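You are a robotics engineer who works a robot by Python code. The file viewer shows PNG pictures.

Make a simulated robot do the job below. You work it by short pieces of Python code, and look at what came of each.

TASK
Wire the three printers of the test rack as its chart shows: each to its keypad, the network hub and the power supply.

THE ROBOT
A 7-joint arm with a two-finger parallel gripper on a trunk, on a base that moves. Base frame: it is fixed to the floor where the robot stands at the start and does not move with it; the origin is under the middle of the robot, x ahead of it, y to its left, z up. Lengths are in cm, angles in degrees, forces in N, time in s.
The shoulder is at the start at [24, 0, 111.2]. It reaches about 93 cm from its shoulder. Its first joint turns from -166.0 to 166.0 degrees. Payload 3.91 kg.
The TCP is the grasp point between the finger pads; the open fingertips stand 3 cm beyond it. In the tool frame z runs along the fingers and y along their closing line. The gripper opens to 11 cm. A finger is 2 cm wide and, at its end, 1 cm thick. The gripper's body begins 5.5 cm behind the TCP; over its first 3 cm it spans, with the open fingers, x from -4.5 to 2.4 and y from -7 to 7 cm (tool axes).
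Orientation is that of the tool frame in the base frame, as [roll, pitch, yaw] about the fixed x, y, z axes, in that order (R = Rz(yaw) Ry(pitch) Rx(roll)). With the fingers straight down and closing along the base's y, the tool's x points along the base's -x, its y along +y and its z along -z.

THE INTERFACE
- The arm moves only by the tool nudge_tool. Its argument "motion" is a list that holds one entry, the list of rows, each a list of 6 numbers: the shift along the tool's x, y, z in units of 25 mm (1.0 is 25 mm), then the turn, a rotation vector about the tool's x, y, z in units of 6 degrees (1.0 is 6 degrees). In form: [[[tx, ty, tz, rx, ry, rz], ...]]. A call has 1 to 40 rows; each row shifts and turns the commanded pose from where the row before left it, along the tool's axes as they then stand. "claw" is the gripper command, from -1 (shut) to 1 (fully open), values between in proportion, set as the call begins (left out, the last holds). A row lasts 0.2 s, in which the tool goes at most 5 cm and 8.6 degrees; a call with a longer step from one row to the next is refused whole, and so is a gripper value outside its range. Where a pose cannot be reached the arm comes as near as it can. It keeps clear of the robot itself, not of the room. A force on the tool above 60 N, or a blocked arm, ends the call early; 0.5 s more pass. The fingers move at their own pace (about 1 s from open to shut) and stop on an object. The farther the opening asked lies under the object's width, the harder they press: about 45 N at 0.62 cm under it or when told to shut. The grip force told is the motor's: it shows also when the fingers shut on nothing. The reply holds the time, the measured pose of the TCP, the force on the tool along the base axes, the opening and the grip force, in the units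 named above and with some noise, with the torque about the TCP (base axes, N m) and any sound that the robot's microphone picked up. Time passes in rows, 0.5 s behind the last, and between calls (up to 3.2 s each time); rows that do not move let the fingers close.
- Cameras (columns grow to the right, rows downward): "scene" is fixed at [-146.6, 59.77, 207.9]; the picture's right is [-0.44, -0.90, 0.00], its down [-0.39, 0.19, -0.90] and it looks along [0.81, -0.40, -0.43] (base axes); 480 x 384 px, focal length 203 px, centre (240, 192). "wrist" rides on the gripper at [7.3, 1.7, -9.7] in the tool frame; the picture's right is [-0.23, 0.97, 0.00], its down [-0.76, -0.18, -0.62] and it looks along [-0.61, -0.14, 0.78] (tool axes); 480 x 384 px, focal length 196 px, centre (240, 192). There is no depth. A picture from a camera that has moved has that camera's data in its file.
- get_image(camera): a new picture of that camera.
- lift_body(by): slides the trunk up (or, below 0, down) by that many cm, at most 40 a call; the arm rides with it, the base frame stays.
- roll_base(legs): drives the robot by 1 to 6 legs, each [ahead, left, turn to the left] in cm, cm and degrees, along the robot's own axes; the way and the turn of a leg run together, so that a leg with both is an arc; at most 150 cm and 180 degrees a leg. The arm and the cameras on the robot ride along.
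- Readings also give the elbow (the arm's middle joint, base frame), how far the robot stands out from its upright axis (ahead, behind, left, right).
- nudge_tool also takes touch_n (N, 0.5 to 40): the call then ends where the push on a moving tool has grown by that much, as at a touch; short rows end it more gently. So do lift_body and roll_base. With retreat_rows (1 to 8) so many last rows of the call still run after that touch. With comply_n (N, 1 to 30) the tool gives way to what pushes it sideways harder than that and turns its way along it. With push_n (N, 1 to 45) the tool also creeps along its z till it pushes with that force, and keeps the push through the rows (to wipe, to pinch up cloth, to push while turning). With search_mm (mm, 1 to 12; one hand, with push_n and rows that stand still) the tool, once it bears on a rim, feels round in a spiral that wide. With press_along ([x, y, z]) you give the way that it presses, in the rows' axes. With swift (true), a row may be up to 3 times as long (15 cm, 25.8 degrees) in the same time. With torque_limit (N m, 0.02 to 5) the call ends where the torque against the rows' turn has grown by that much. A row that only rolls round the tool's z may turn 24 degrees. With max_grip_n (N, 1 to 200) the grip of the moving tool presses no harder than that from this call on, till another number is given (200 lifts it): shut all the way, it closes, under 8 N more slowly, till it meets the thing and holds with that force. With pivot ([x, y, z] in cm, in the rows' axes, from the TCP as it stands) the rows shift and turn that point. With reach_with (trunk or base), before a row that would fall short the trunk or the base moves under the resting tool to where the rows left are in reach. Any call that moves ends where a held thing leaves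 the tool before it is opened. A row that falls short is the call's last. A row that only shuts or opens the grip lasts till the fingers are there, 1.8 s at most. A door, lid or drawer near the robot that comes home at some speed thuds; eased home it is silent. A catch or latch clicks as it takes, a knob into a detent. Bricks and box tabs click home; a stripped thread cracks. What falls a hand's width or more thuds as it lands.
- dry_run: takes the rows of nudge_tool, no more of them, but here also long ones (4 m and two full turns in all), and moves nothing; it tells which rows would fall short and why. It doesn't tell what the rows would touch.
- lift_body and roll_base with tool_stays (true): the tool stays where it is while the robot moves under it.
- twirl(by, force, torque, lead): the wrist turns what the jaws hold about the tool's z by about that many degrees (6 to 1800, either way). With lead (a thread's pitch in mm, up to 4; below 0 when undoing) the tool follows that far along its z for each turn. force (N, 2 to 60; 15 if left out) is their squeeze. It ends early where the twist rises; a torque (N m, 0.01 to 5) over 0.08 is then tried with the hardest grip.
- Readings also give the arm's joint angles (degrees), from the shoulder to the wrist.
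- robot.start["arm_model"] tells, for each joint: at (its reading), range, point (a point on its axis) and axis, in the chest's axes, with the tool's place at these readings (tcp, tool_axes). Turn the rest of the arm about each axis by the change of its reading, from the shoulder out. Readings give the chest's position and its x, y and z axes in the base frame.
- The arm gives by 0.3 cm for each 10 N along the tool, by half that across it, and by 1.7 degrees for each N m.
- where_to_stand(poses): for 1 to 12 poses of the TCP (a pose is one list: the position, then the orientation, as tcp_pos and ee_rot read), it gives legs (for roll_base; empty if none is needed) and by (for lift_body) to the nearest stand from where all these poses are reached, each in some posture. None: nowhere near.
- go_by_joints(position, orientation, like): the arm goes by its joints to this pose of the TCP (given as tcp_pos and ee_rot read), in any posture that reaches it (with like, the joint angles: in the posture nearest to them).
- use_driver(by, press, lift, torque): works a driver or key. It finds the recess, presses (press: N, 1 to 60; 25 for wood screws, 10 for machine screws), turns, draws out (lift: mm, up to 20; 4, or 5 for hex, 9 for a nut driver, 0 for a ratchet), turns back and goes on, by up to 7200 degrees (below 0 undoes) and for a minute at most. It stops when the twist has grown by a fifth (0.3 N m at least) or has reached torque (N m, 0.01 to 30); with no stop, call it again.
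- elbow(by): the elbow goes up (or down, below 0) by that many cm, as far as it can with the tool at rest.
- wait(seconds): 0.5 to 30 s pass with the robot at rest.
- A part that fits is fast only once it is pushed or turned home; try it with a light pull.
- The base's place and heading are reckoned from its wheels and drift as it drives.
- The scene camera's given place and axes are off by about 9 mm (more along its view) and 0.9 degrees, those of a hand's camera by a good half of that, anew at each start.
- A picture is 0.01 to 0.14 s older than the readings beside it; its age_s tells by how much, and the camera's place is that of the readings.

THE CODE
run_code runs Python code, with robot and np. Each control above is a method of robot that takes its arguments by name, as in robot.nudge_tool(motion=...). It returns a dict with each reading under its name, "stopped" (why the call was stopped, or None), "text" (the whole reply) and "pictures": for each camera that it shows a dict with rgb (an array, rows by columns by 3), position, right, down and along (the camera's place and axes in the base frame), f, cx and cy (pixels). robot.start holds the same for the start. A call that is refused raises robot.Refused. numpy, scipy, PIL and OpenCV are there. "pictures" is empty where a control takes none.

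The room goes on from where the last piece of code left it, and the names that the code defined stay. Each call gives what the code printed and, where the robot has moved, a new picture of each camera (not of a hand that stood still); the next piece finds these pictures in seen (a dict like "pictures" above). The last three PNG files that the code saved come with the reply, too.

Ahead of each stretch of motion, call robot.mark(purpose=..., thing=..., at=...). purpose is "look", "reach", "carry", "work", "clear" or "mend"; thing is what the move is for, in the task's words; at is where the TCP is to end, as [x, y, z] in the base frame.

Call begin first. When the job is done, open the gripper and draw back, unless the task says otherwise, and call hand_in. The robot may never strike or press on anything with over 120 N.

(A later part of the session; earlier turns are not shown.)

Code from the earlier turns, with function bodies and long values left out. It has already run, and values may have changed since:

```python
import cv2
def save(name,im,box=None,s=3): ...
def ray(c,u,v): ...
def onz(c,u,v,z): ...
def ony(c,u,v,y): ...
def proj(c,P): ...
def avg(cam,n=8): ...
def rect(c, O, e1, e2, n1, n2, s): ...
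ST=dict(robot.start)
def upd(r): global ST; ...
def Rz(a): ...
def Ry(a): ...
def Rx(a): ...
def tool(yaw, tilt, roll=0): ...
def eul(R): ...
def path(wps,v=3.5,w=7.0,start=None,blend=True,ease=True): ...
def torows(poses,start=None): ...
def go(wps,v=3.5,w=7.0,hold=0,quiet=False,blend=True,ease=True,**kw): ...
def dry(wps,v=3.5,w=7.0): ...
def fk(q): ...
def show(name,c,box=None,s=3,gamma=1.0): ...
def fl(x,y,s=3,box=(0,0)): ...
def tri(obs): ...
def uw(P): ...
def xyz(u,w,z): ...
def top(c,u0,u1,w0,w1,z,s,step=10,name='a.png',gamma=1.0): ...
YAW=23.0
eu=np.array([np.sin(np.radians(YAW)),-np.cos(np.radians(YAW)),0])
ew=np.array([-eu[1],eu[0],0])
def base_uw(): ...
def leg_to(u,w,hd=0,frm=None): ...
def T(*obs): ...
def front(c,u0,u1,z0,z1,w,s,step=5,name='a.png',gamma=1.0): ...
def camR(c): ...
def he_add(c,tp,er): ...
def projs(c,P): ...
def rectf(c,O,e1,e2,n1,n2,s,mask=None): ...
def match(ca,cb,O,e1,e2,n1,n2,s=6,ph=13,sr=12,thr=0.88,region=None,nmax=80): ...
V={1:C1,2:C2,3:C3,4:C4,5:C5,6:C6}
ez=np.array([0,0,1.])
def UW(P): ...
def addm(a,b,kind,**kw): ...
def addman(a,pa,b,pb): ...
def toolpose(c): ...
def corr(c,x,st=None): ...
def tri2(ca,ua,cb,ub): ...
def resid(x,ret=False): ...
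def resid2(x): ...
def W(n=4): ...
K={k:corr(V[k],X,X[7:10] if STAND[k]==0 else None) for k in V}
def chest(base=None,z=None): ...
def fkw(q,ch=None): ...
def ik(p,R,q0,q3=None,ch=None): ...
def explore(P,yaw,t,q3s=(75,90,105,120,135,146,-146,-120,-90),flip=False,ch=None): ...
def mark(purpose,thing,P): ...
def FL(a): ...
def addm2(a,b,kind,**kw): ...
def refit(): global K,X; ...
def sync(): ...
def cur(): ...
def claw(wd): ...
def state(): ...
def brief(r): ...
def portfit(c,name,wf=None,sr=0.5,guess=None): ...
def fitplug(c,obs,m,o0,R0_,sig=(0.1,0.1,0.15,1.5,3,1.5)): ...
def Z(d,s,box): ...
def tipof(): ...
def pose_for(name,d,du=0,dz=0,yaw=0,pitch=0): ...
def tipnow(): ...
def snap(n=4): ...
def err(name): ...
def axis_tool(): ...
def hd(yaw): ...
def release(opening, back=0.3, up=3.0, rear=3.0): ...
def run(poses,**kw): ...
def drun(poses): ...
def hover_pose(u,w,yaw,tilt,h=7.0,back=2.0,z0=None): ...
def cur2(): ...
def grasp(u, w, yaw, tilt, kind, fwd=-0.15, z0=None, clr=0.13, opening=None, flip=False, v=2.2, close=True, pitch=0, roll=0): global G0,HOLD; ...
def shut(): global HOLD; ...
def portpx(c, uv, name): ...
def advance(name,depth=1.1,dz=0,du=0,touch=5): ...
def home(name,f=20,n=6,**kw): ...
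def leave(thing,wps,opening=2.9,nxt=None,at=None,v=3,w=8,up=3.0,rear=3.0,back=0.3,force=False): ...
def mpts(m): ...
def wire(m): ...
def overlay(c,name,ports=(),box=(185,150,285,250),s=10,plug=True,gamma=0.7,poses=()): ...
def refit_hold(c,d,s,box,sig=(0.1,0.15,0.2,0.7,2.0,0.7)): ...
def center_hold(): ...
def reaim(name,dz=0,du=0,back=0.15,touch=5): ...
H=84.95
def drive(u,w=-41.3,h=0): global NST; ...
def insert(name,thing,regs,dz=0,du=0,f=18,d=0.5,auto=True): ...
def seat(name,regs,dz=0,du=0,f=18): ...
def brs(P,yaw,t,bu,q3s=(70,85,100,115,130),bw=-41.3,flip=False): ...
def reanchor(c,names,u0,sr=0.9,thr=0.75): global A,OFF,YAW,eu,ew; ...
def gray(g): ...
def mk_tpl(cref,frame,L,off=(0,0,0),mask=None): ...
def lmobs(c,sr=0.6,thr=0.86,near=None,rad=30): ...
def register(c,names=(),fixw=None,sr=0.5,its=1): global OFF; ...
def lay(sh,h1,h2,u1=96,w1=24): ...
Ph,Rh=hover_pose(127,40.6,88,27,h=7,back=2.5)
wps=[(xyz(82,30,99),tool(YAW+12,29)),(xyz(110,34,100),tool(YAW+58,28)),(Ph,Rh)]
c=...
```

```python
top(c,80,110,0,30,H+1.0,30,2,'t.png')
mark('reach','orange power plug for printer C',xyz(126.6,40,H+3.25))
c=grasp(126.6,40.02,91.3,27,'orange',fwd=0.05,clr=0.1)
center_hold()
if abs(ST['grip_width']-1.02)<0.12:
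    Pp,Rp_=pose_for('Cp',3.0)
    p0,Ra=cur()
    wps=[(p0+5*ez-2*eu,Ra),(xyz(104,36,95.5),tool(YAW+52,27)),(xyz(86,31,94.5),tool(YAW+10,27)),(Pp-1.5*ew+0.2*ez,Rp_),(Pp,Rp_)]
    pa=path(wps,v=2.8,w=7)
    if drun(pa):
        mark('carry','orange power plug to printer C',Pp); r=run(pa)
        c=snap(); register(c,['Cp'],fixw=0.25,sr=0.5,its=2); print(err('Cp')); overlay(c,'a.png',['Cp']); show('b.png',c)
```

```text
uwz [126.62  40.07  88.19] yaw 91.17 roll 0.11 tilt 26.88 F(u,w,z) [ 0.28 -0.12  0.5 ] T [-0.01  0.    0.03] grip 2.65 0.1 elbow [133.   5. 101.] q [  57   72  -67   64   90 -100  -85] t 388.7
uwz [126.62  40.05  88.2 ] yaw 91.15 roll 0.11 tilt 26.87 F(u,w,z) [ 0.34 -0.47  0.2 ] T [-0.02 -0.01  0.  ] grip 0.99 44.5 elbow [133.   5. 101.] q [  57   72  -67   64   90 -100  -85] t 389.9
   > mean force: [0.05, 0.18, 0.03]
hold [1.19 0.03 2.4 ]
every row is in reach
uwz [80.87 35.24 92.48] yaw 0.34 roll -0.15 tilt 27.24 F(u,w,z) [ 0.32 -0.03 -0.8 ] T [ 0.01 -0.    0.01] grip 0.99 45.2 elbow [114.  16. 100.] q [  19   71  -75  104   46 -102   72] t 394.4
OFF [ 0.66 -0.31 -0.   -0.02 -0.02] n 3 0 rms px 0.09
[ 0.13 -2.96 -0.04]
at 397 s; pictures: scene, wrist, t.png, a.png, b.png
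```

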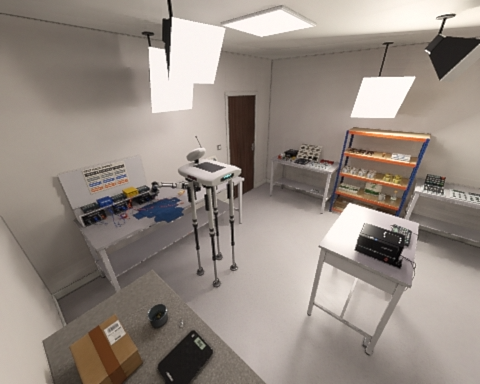

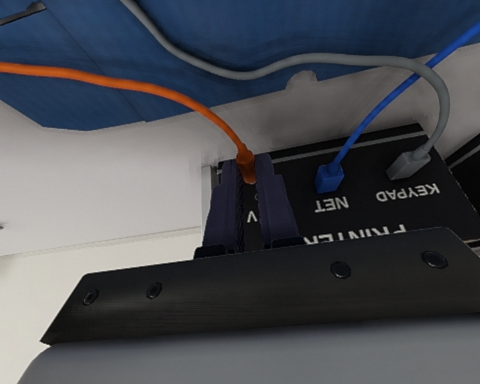

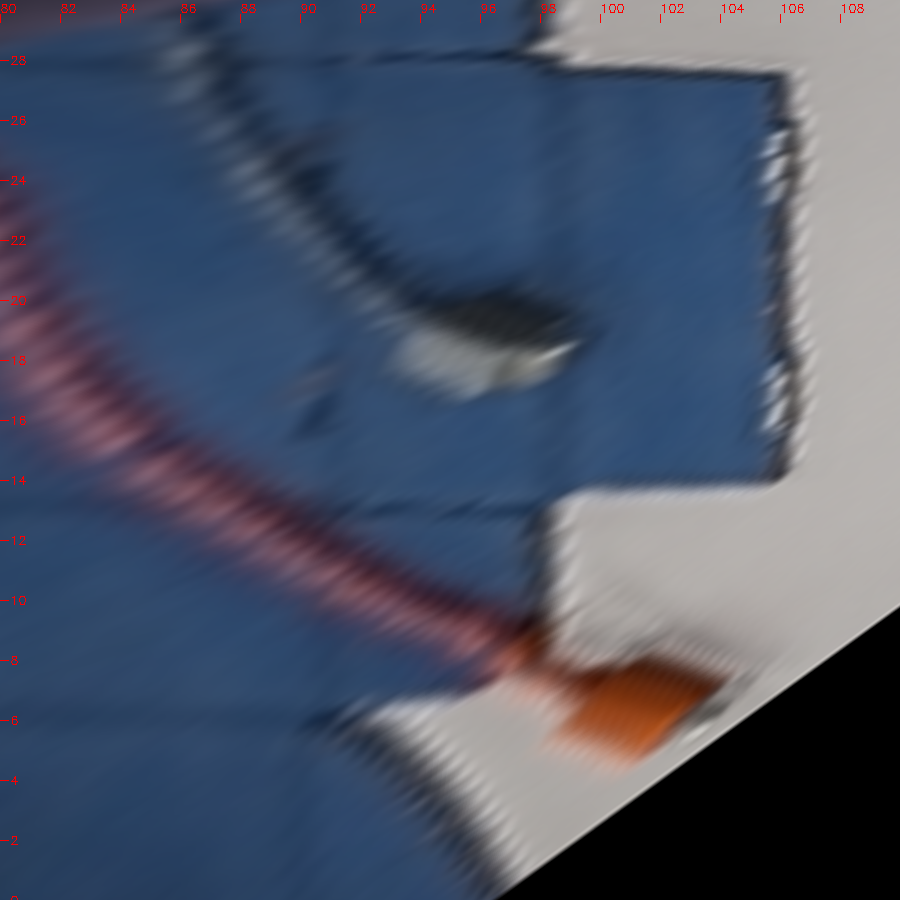

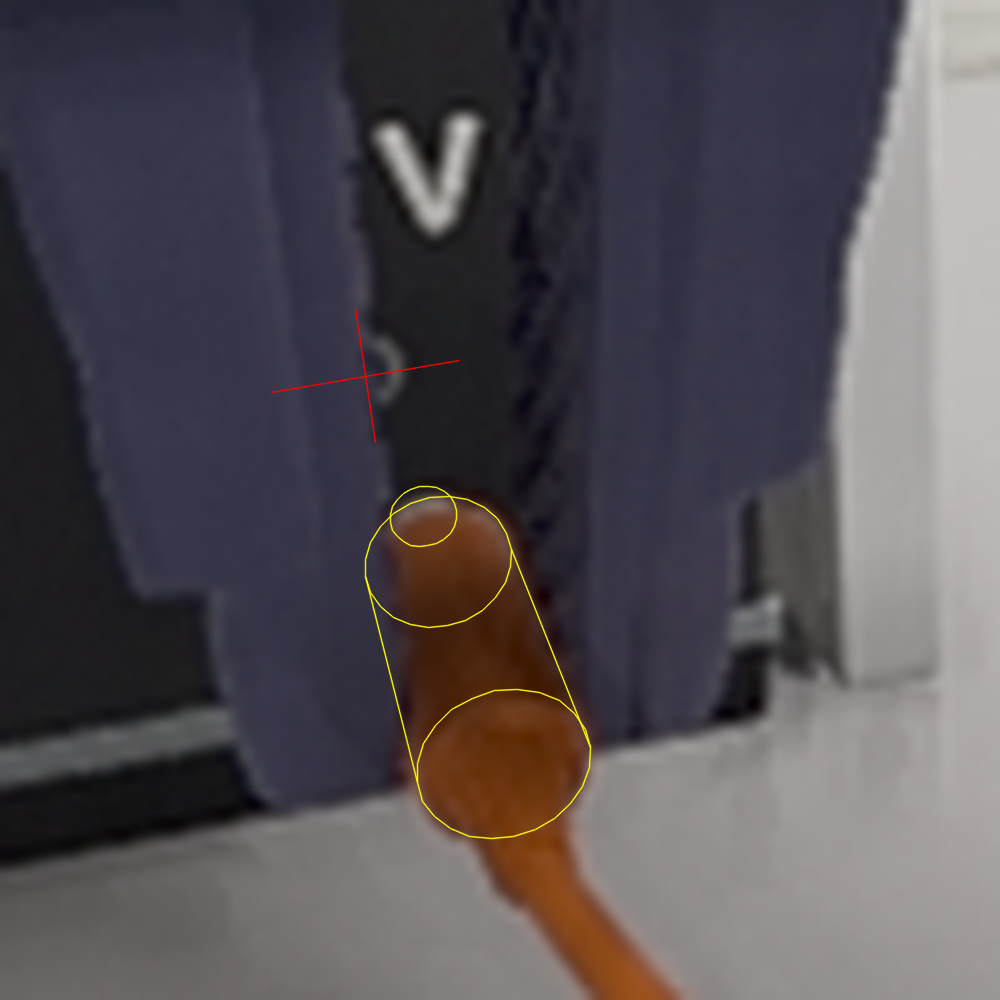

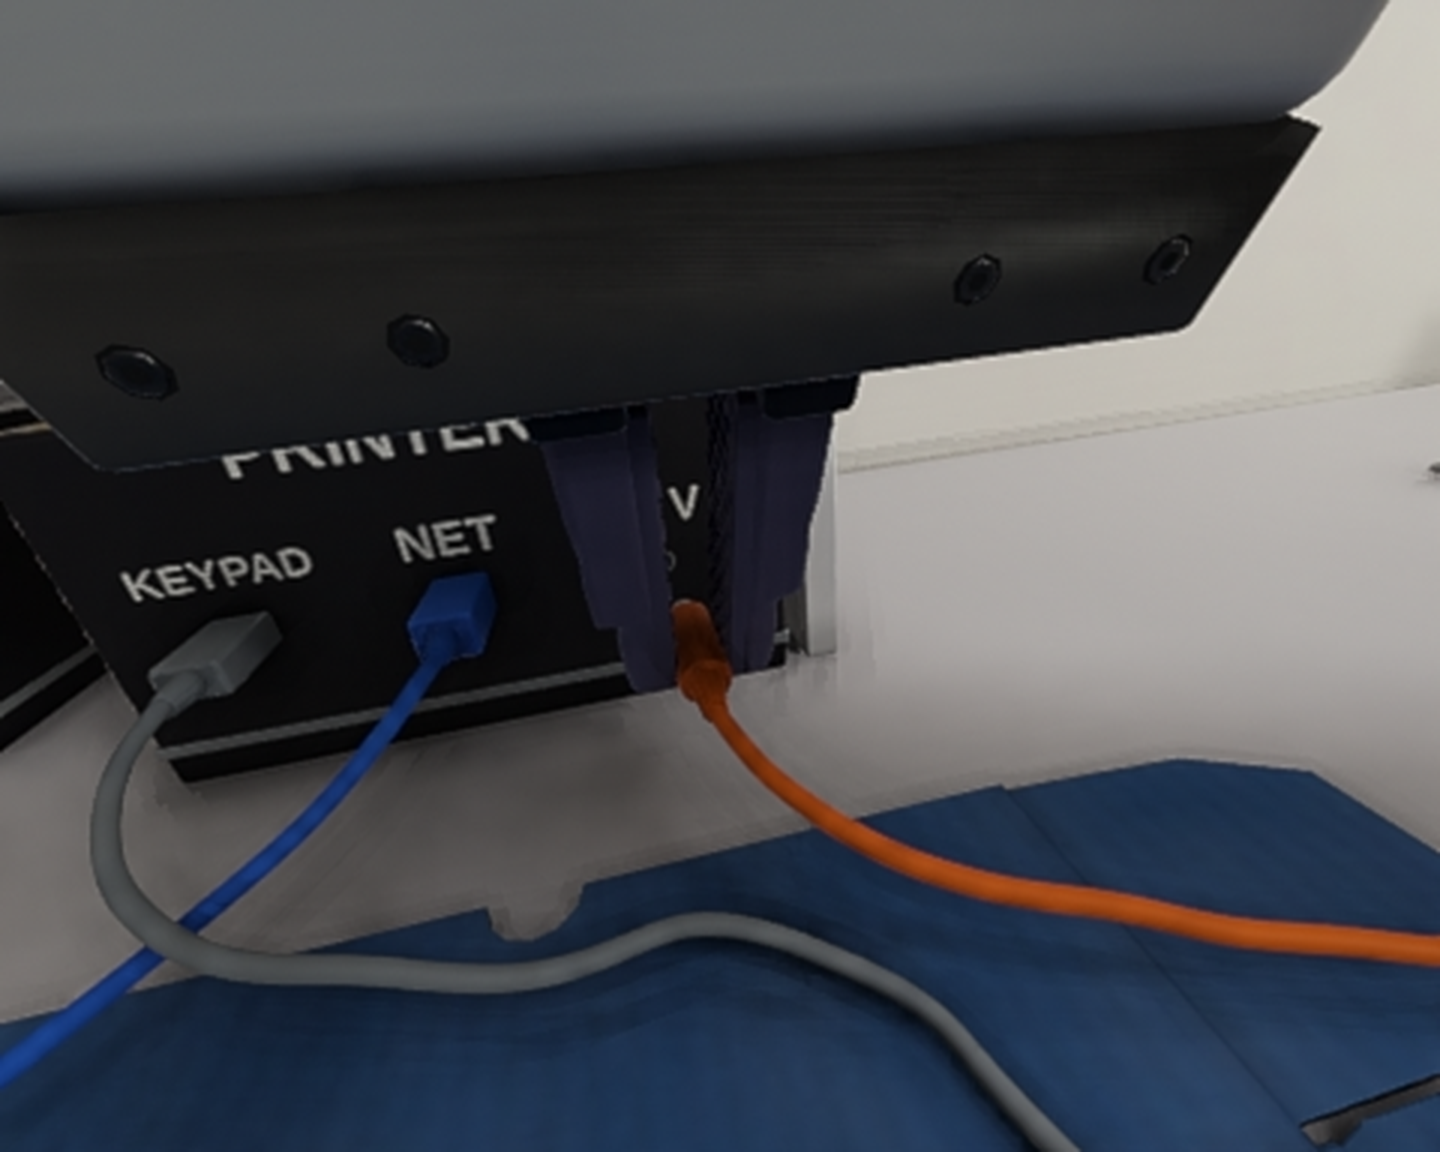

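```python
refit_hold(c,dict(TR=(499,690),RL=(411,780),RR=(594,748),TF=(432,502)),10,(185,150),sig=(0.12,0.05,0.2,0.5,1.0,0.5))
print(err('Cp'))
c=insert('Cp','orange power plug into printer C',[],dz=0.05)
```

```text
fit d(f,l,v,roll,pitch-down,yaw) [-0.01 -0.01  0.    0.11  0.5  -0.08] res px [ 0.4 -0.  -0.7 -0.2  0.3  0.   0.1  0.3]
hold [ 1.2  -0.05  2.39] tilt for level plug 27.4 side -0.1
[ 0.14 -2.97 -0.07]
OFF [ 0.65 -0.13  0.02 -0.09 -0.02] n 4 0 rms px 0.27
near [-0.01 -0.63  0.07]
uwz [80.62 38.76 92.61] yaw 0.55 roll -0.16 tilt 27.03 F(u,w,z) [-2.09  1.22 -0.3 ] T [0.05 0.04 0.02] grip 0.99 44.8 elbow [113.  17. 101.] q [ 18  72 -74  97  47 -99  68] t 403.8
stopped in row 5: the force on the tool  []
OFF [ 0.59 -0.13 -0.03  0.08 -0.07] n 5 0 rms px 0.20
touch [-0.04  0.37  0.08]
uwz [80.69 39.31 92.72] yaw 0.17 roll -0.30 tilt 26.44 F(u,w,z) [  0.85 -15.81   3.  ] T [-0.31 -0.01 -0.04] grip 0.99 45.4 elbow [113.  17. 101.] q [ 17  72 -73  95  47 -98  67] t 405.1
   > mean force: [-8.2, -3.91, 1.39]
   > heard: snap
err [0.05 0.89 0.16]
OFF [ 0.68 -0.13  0.07  0.04 -0.04] n 4 0 rms px 0.18
home [-0.04  0.89  0.05]
at 405 s; pictures: scene, wrist, b.png, a.png
```

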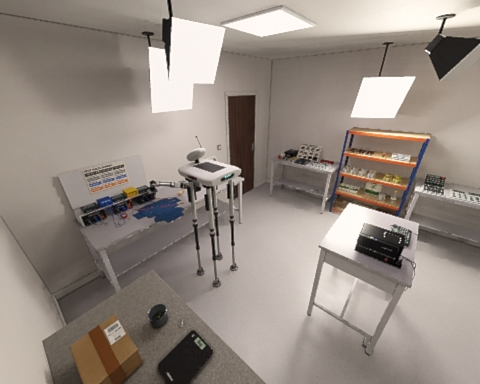

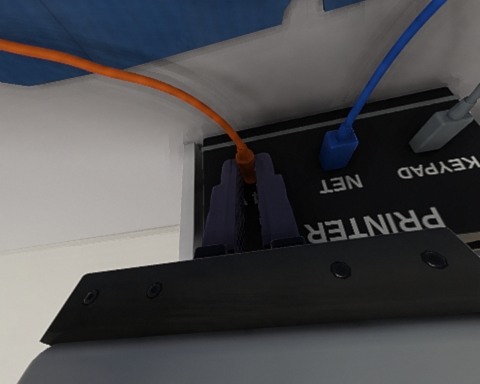

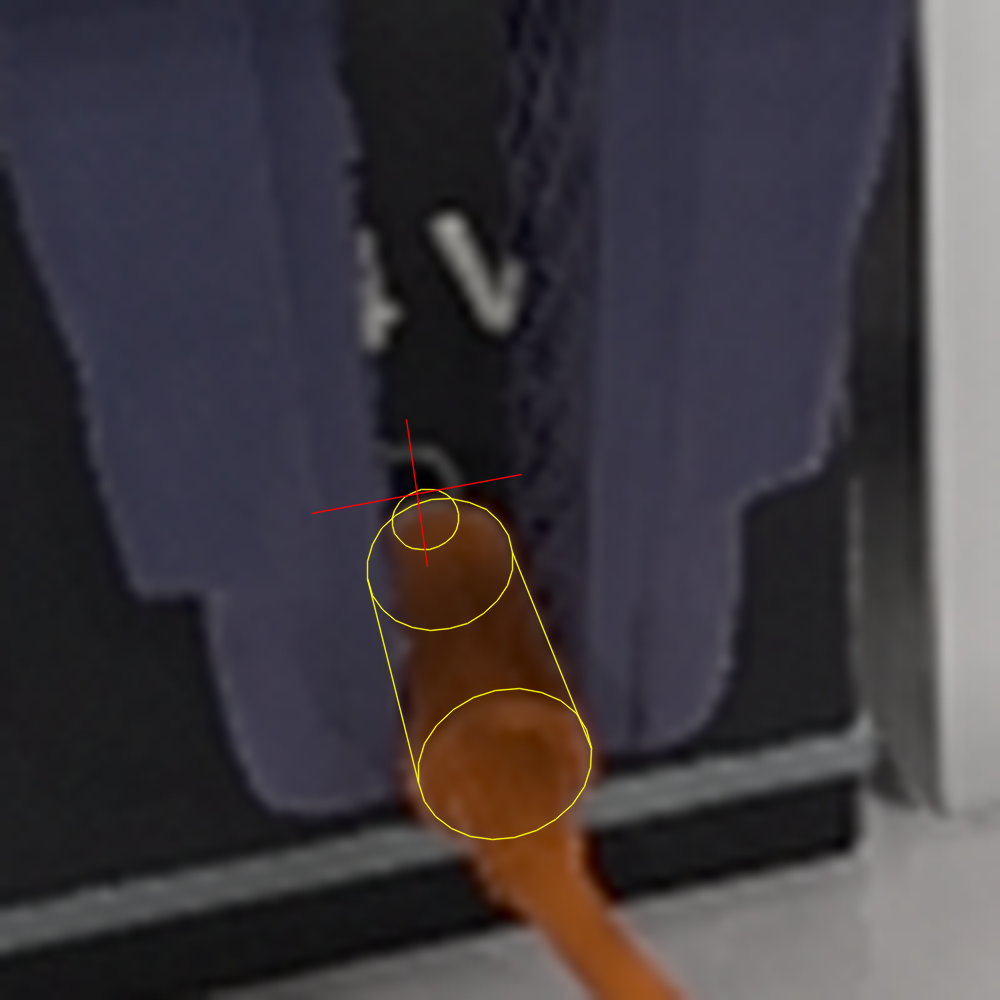

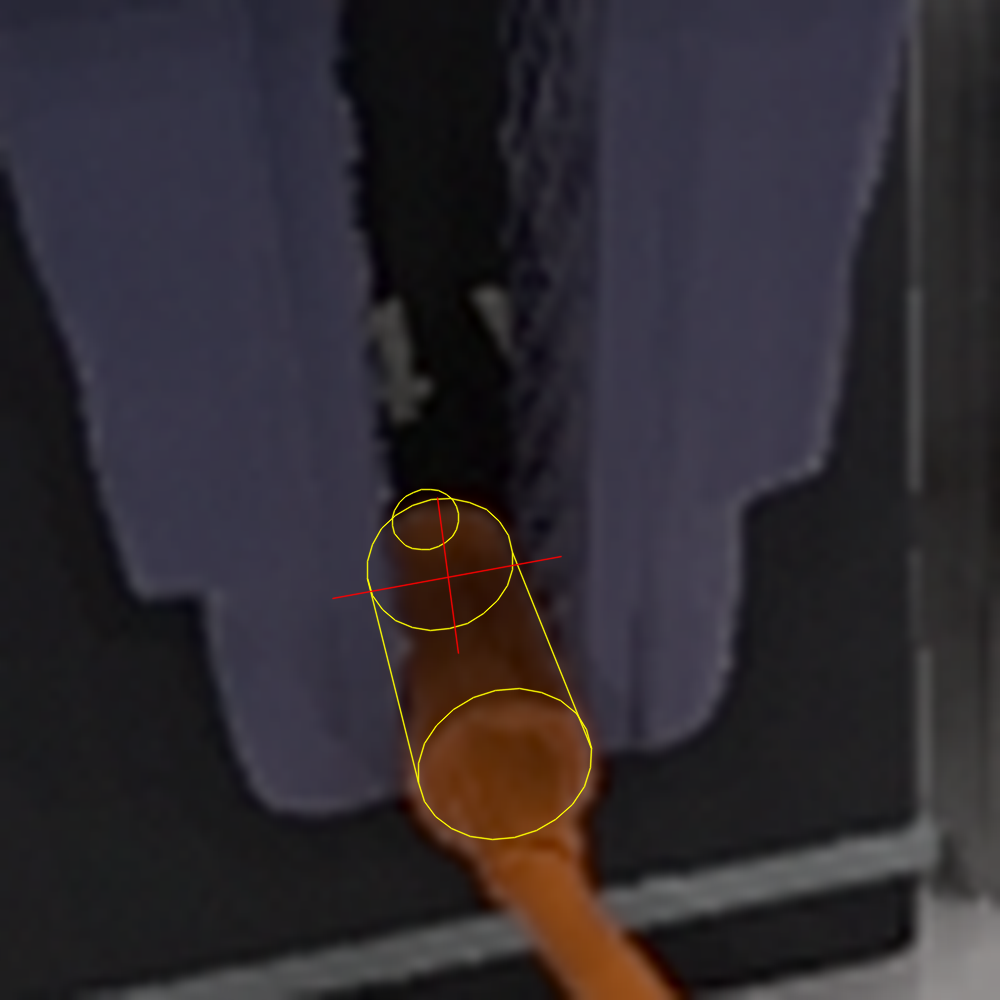

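```python
Ph,Rh=hover_pose(126.8,44.1,83,21,h=7,back=2)
wps=[(xyz(94,32,98.5),tool(YAW+20,26)),(xyz(116,39,98.5),tool(YAW+62,23)),(Ph,Rh)]
c=leave('orange power plug in printer C',wps,opening=2.7,nxt='free end of the orange cable of printer C',at=Ph,up=3,rear=3,back=0.3,v=3.3)
if c is not None:
    top(c,120,132,38,50,H+0.57,80,1,'t.png'); show('b.png',c)
```

```text
every row is in reach
uwz [82.03 36.46 95.45] yaw 1.20 roll -0.26 tilt 27.15 F(u,w,z) [0.58 0.08 0.  ] T [-0.03 -0.04  0.  ] grip 2.71 0.1 elbow [115.  17. 102.] q [  20   72  -72  102   49 -103   68] t 406.8
uwz [128.76  44.13  95.3 ] yaw 83.28 roll 0.03 tilt 21.03 F(u,w,z) [-0.52 -0.97  0.2 ] T [-0.05 -0.01  0.  ] grip 2.71 0.0 elbow [132.   8. 107.] q [  50   81  -64   53   88 -102  -81] t 410.7
at 411 s; pictures: scene, wrist, t.png, b.png
```

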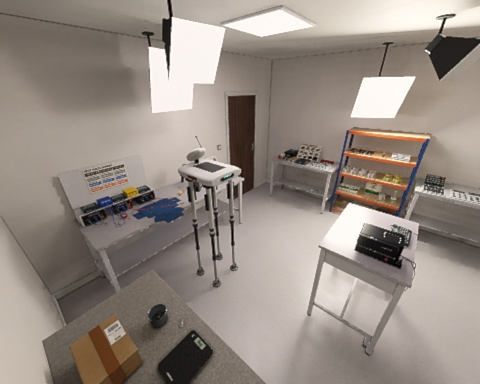

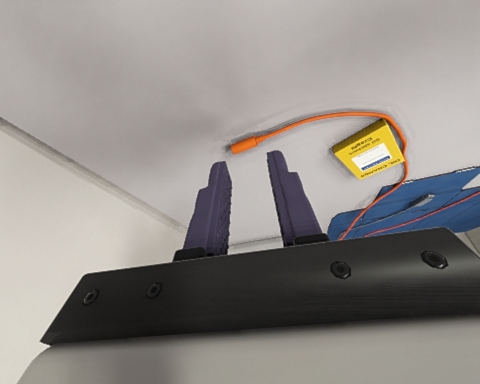

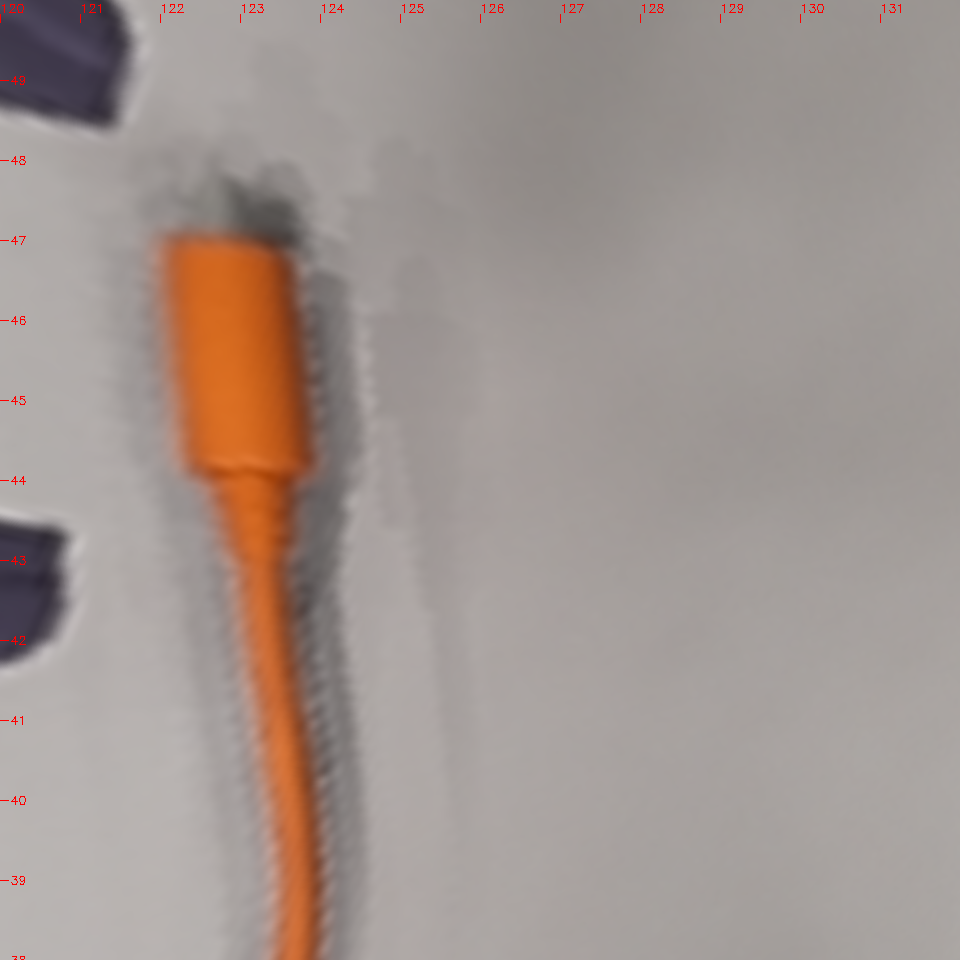

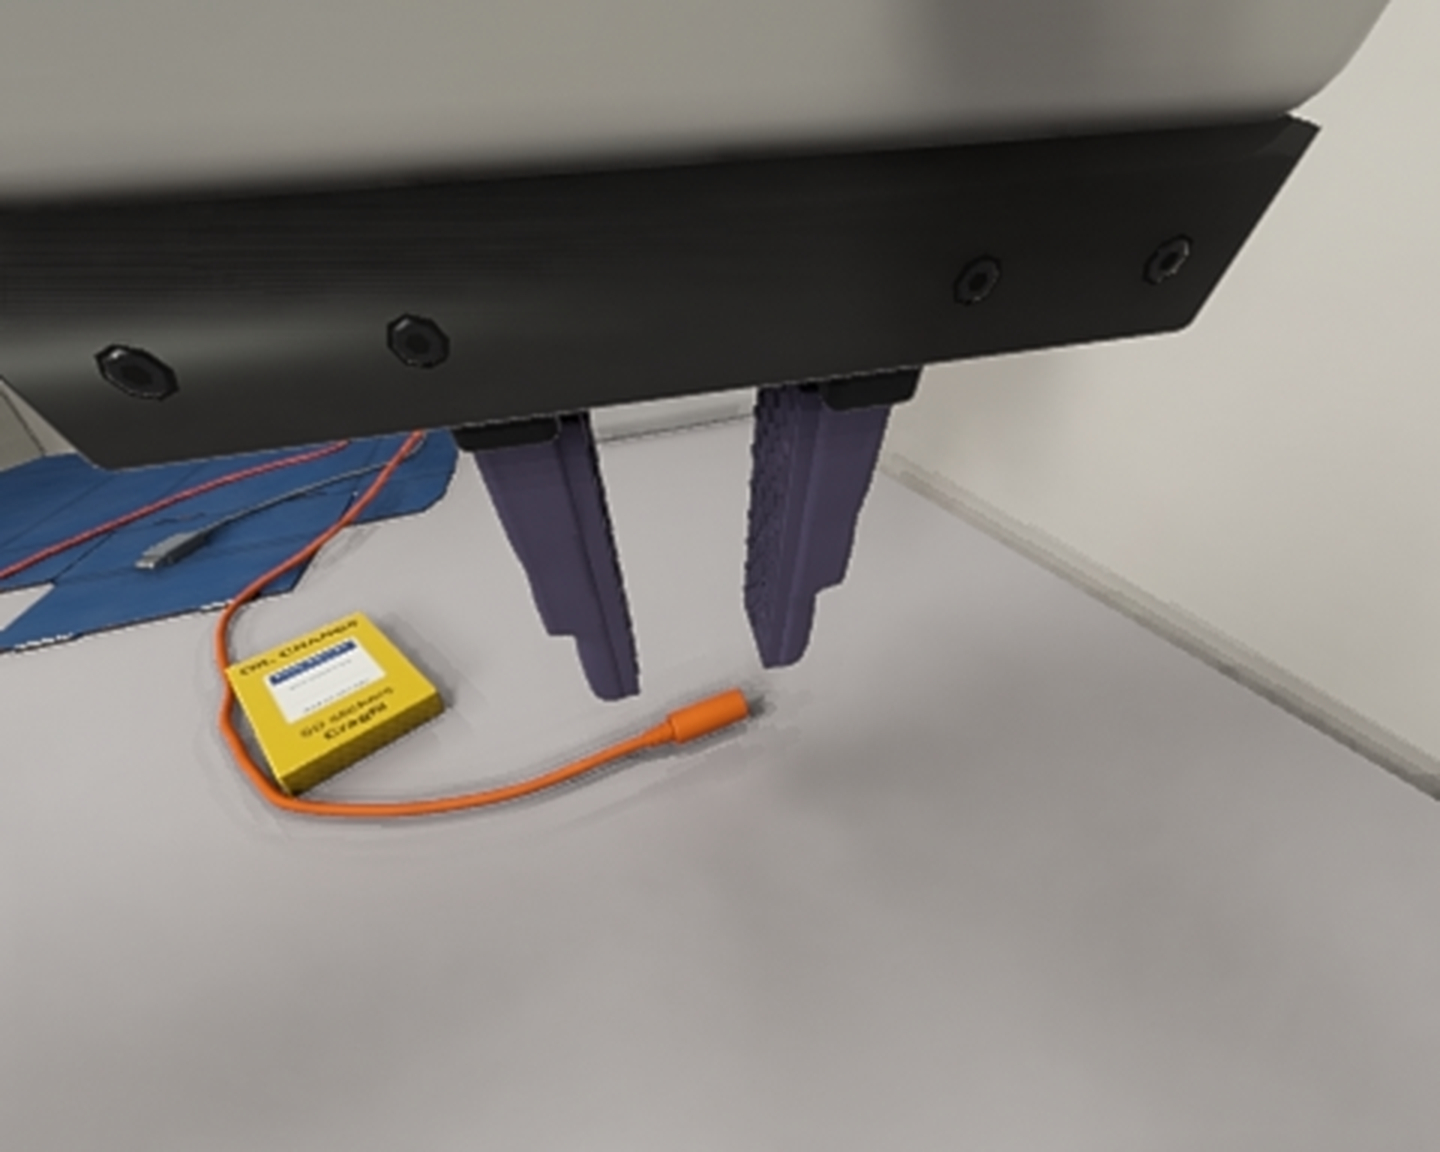

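```python
ks=list(V.keys())[-12:]
for k in ks:
    v=V[k]; print(k,type(v), list(v.keys())[:12] if isinstance(v,dict) else len(v))
top(c,95,135,12,50,H+1.2,25,2,'t.png')
```

```text
107 <class 'dict'> ['position', 'right', 'down', 'along', 'f', 'cx', 'cy', 'age_s', 'rgb', 'grip']
108 <class 'dict'> ['position', 'right', 'down', 'along', 'f', 'cx', 'cy', 'age_s', 'rgb', 'grip']
109 <class 'dict'> ['position', 'right', 'down', 'along', 'f', 'cx', 'cy', 'age_s', 'rgb', 'grip']
110 <class 'dict'> ['position', 'right', 'down', 'along', 'f', 'cx', 'cy', 'age_s', 'rgb', 'grip']
111 <class 'dict'> ['position', 'right', 'down', 'along', 'f', 'cx', 'cy', 'age_s', 'rgb', 'grip']
112 <class 'dict'> ['position', 'right', 'down', 'along', 'f', 'cx', 'cy', 'age_s', 'rgb', 'grip']
113 <class 'dict'> ['position', 'right', 'down', 'along', 'f', 'cx', 'cy', 'age_s', 'rgb', 'grip']
114 <class 'dict'> ['position', 'right', 'down', 'along', 'f', 'cx', 'cy', 'age_s', 'rgb', 'grip']
115 <class 'dict'> ['position', 'right', 'down', 'along', 'f', 'cx', 'cy', 'age_s', 'rgb', 'grip']
116 <class 'dict'> ['position', 'right', 'down', 'along', 'f', 'cx', 'cy', 'age_s', 'rgb', 'grip']
117 <class 'dict'> ['position', 'right', 'down', 'along', 'f', 'cx', 'cy', 'age_s', 'rgb', 'grip']
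118 <class 'dict'> ['position', 'right', 'down', 'along', 'f', 'cx', 'cy', 'age_s', 'rgb', 'grip']
at 411 s; pictures: t.png
```

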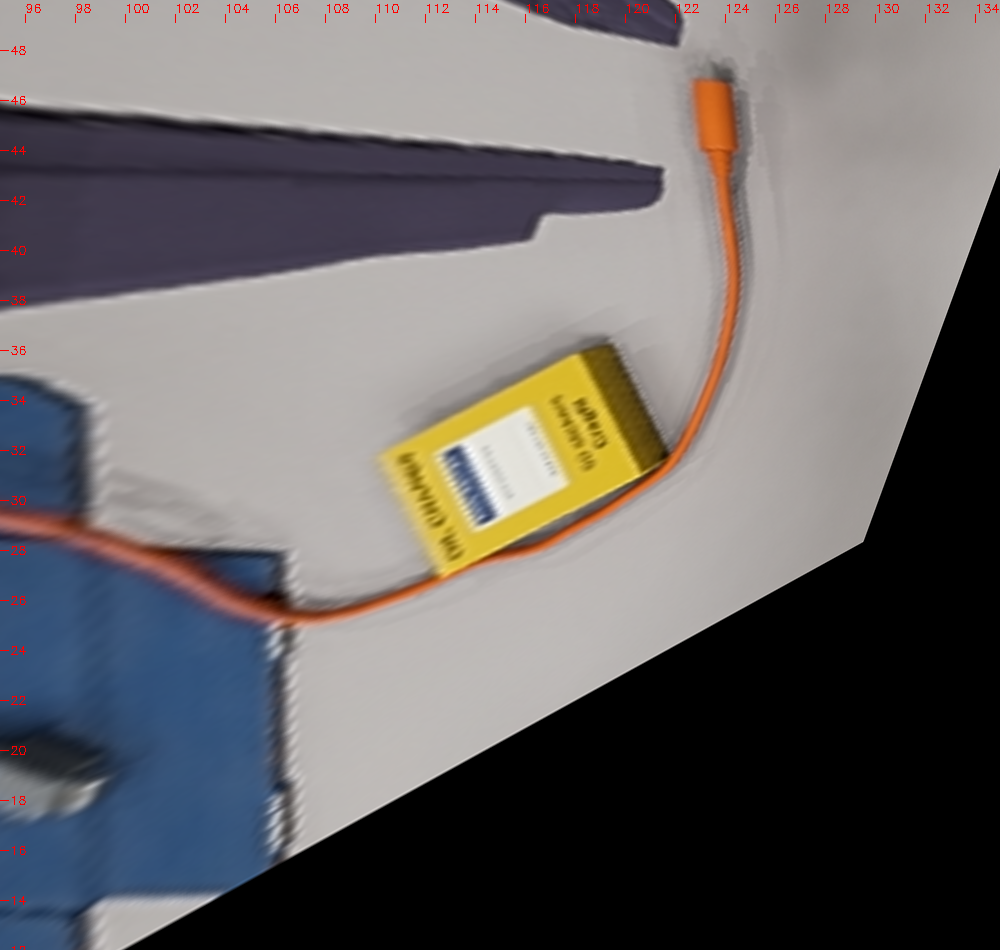

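```python
for k in ks: print(k,uw(V[k]['position']).round(1), V[k]['grip'])
kk=[k for k in ks if uw(V[k]['position'])[0]>135 and uw(V[k]['position'])[2]>98]
print(kk)
cb=K[kk[0]] if kk[0] in K else V[kk[0]]
a_=top(cb,106,130,18,42,H+1.2,35,2,None); b_=top(c,106,130,18,42,H+1.2,35,2,None)
cv2.imwrite('t.png',np.hstack([a_,b_])[:,:,::-1])
```

```text
107 [66.8 23.2 97.7] 1.46
108 [67.1 26.5 97.3] 1.46
109 [66.9 27.4 97.3] 1.46
110 [67.  28.  97.6] 1.46
111 [140.4  38.5 100.6] 2.65
112 [137.6  38.7  93.6] 2.65
113 [137.6  38.6  93.6] 0.99
114 [79.3 24.3 97.8] 0.99
115 [79.  26.8 97.9] 0.99
116 [79.1 27.8 98. ] 0.99
117 [79.1 28.4 98.2] 0.99
118 [138.8  41.3 101.8] 2.71
[111, 118]
at 411 s; pictures: t.png
```

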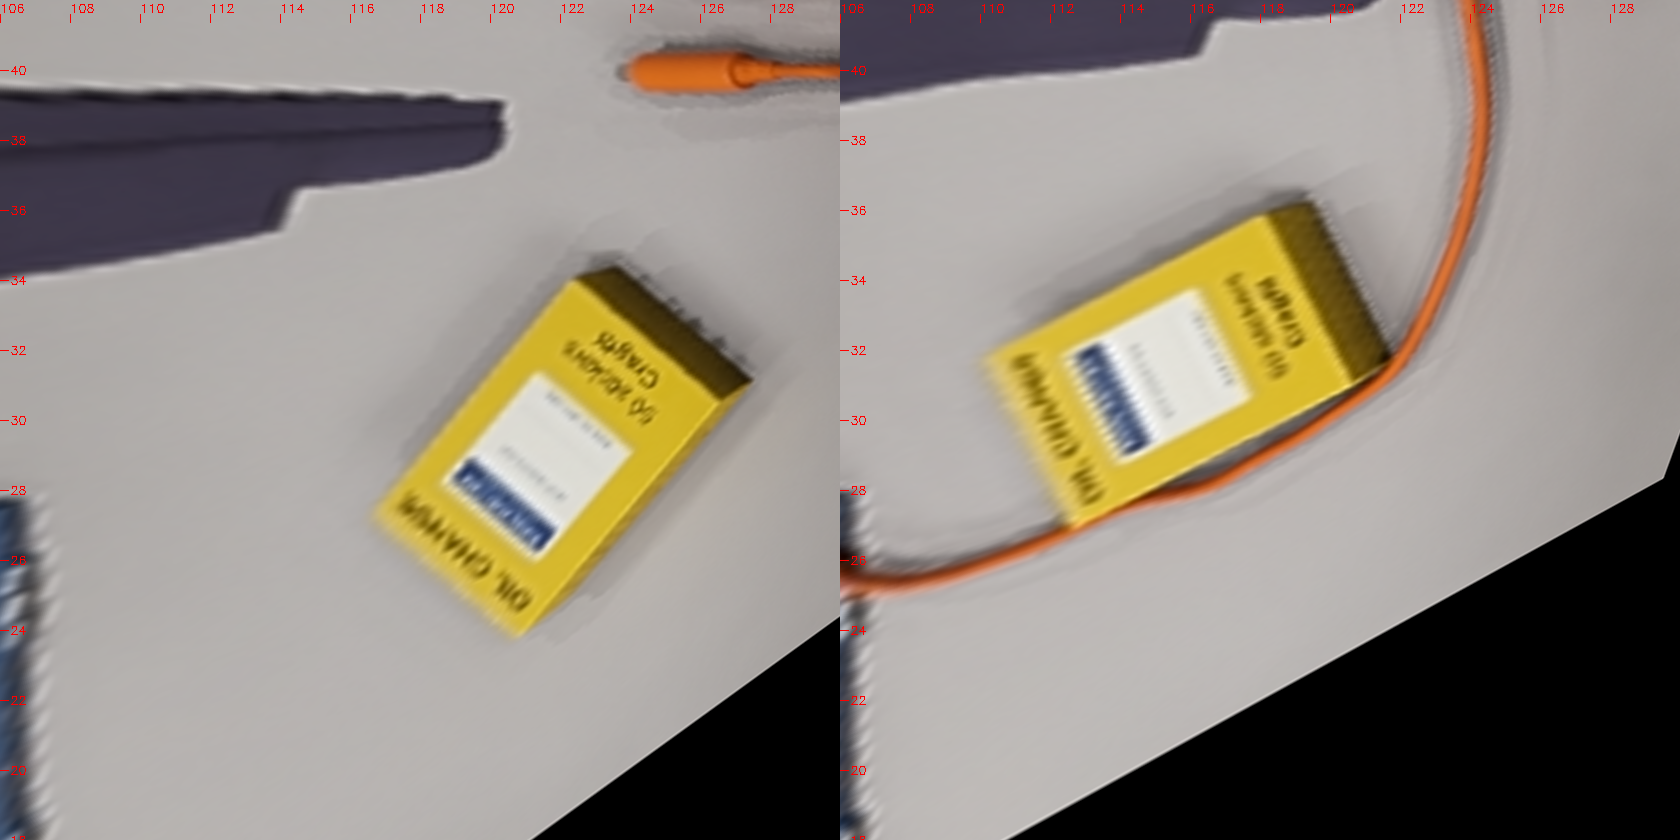

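```python
BOX0=(121.6,28.9,49.0)
Ph,Rh=hover_pose(123.05,44.15,5,21,h=5,back=1.0)
pa=path([(Ph,Rh)],v=2.5,w=8)
if drun(pa):
    mark('reach','free end of the orange cable of printer C',Ph); r=run(pa); c=snap()
    top(c,119,128,40,49,H+0.57,100,1,'t.png'); top(c,95,160,10,60,H+1.0,15,5,'a.png')
```

```text
every row is in reach
uwz [123.07  43.19  93.29] yaw 4.84 roll -0.19 tilt 21.11 F(u,w,z) [-1.58 -0.63  0.2 ] T [-0.04 -0.01  0.01] grip 2.71 0.0 elbow [134.   3. 101.] q [ 60  72 -69  90  64 -90  18] t 413.3
at 413 s; pictures: scene, wrist, t.png, a.png
```

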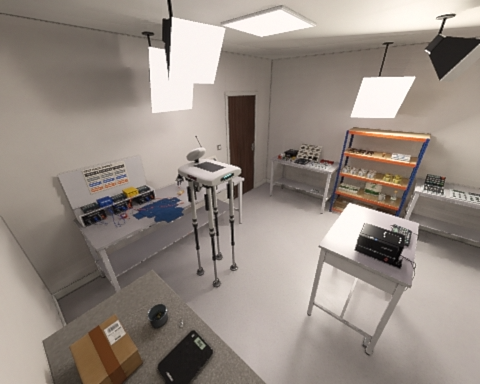

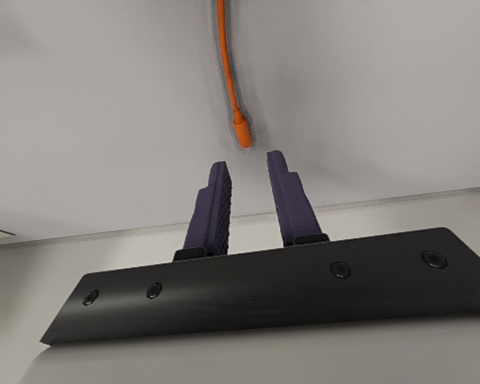

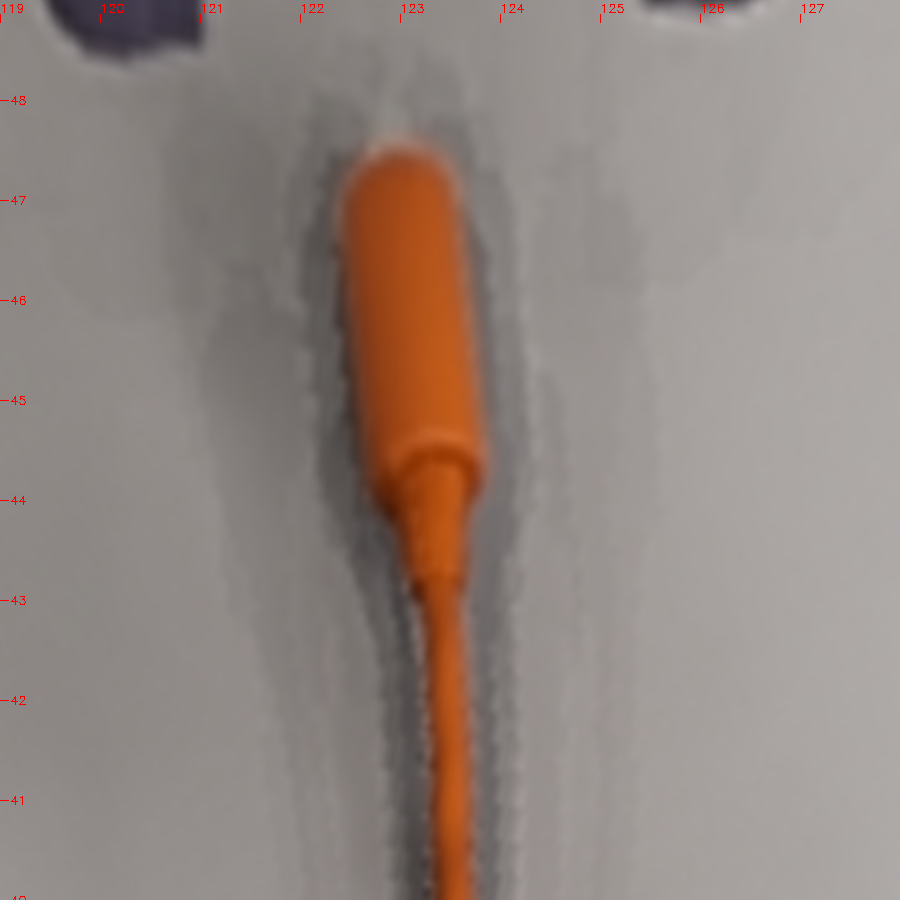

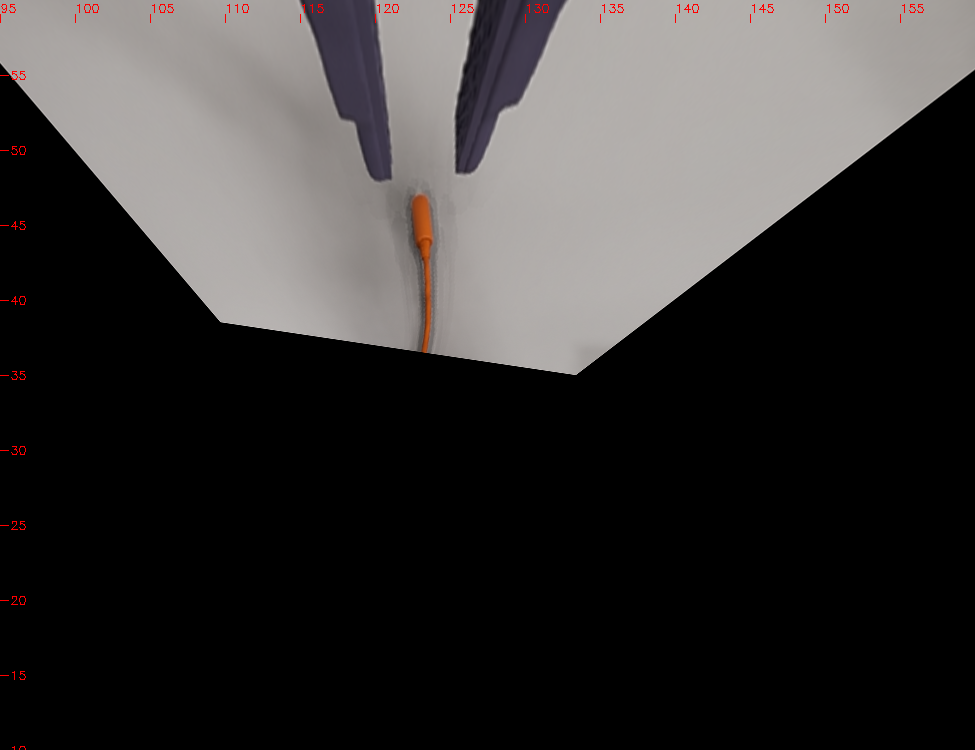

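```python
mark('reach','free end of the orange cable of printer C',xyz(123.3,44.4,H+3.25))
c=grasp(123.28,44.2,5.9,21,'orange',fwd=0.25,clr=0.1)
center_hold(); overlay(c,'b.png',[])
if abs(ST['grip_width']-1.02)<0.12:
    Pp,Rp_=pose_for('P2',3.0)
    p0,Ra=cur()
    wps=[(xyz(123.6,42,93),Ra),(xyz(125,36.5,101),tool(YAW,23)),(xyz(123,30,109),tool(YAW-5,27)),(xyz(114,27,116),tool(YAW-5,30)),(xyz(98,28,118),tool(YAW,30)),(xyz(78,29,115),tool(YAW,27)),(xyz(63,30,107),Rp_),(Pp-2.0*ew+0.5*ez,Rp_),(Pp,Rp_)]
    pa=path(wps,v=2.8,w=7)
    if drun(pa):
        mark('carry','orange power plug of printer C to power 2',Pp); r=run(pa)
        c=snap(); register(c,['P2','P3','KC'],sr=0.6,its=3); print(err('P2')); overlay(c,'a.png',['P2']); show('t.png',c)
```

```text
uwz [123.17  44.35  88.17] yaw 6.20 roll -0.02 tilt 20.88 F(u,w,z) [-0.18  0.08 -0.6 ] T [-0.06  0.02 -0.02] grip 2.71 0.0 elbow [133.   3.  99.] q [ 60  69 -72  86  62 -85  14] t 414.5
uwz [123.17  44.33  88.15] yaw 6.19 roll -0.03 tilt 20.88 F(u,w,z) [-0.3 -0.2 -0.9] T [-0.   -0.01  0.  ] grip 1.05 45.8 elbow [133.   3.  99.] q [ 60  69 -72  86  62 -85  14] t 415.5
   > mean force: [-0.19, -0.13, -0.05]
hold [ 1.07 -0.09  2.4 ]
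every row is in reach
uwz [ 60.85  36.14 103.34] yaw -0.18 roll 0.31 tilt 20.86 F(u,w,z) [-0.42  1.05  0.1 ] T [-0.01  0.    0.  ] grip 1.05 45.1 elbow [ 95.  16. 119.] q [-13 102 -91  62  81 -89  75] t 423.5
OFF [ 0.59 -0.18  0.11 -0.08 -0.1 ] n 13 1 rms px 0.12
[ 0.2  -2.38  0.19]
at 423 s; pictures: scene, wrist, b.png, a.png, t.png
```

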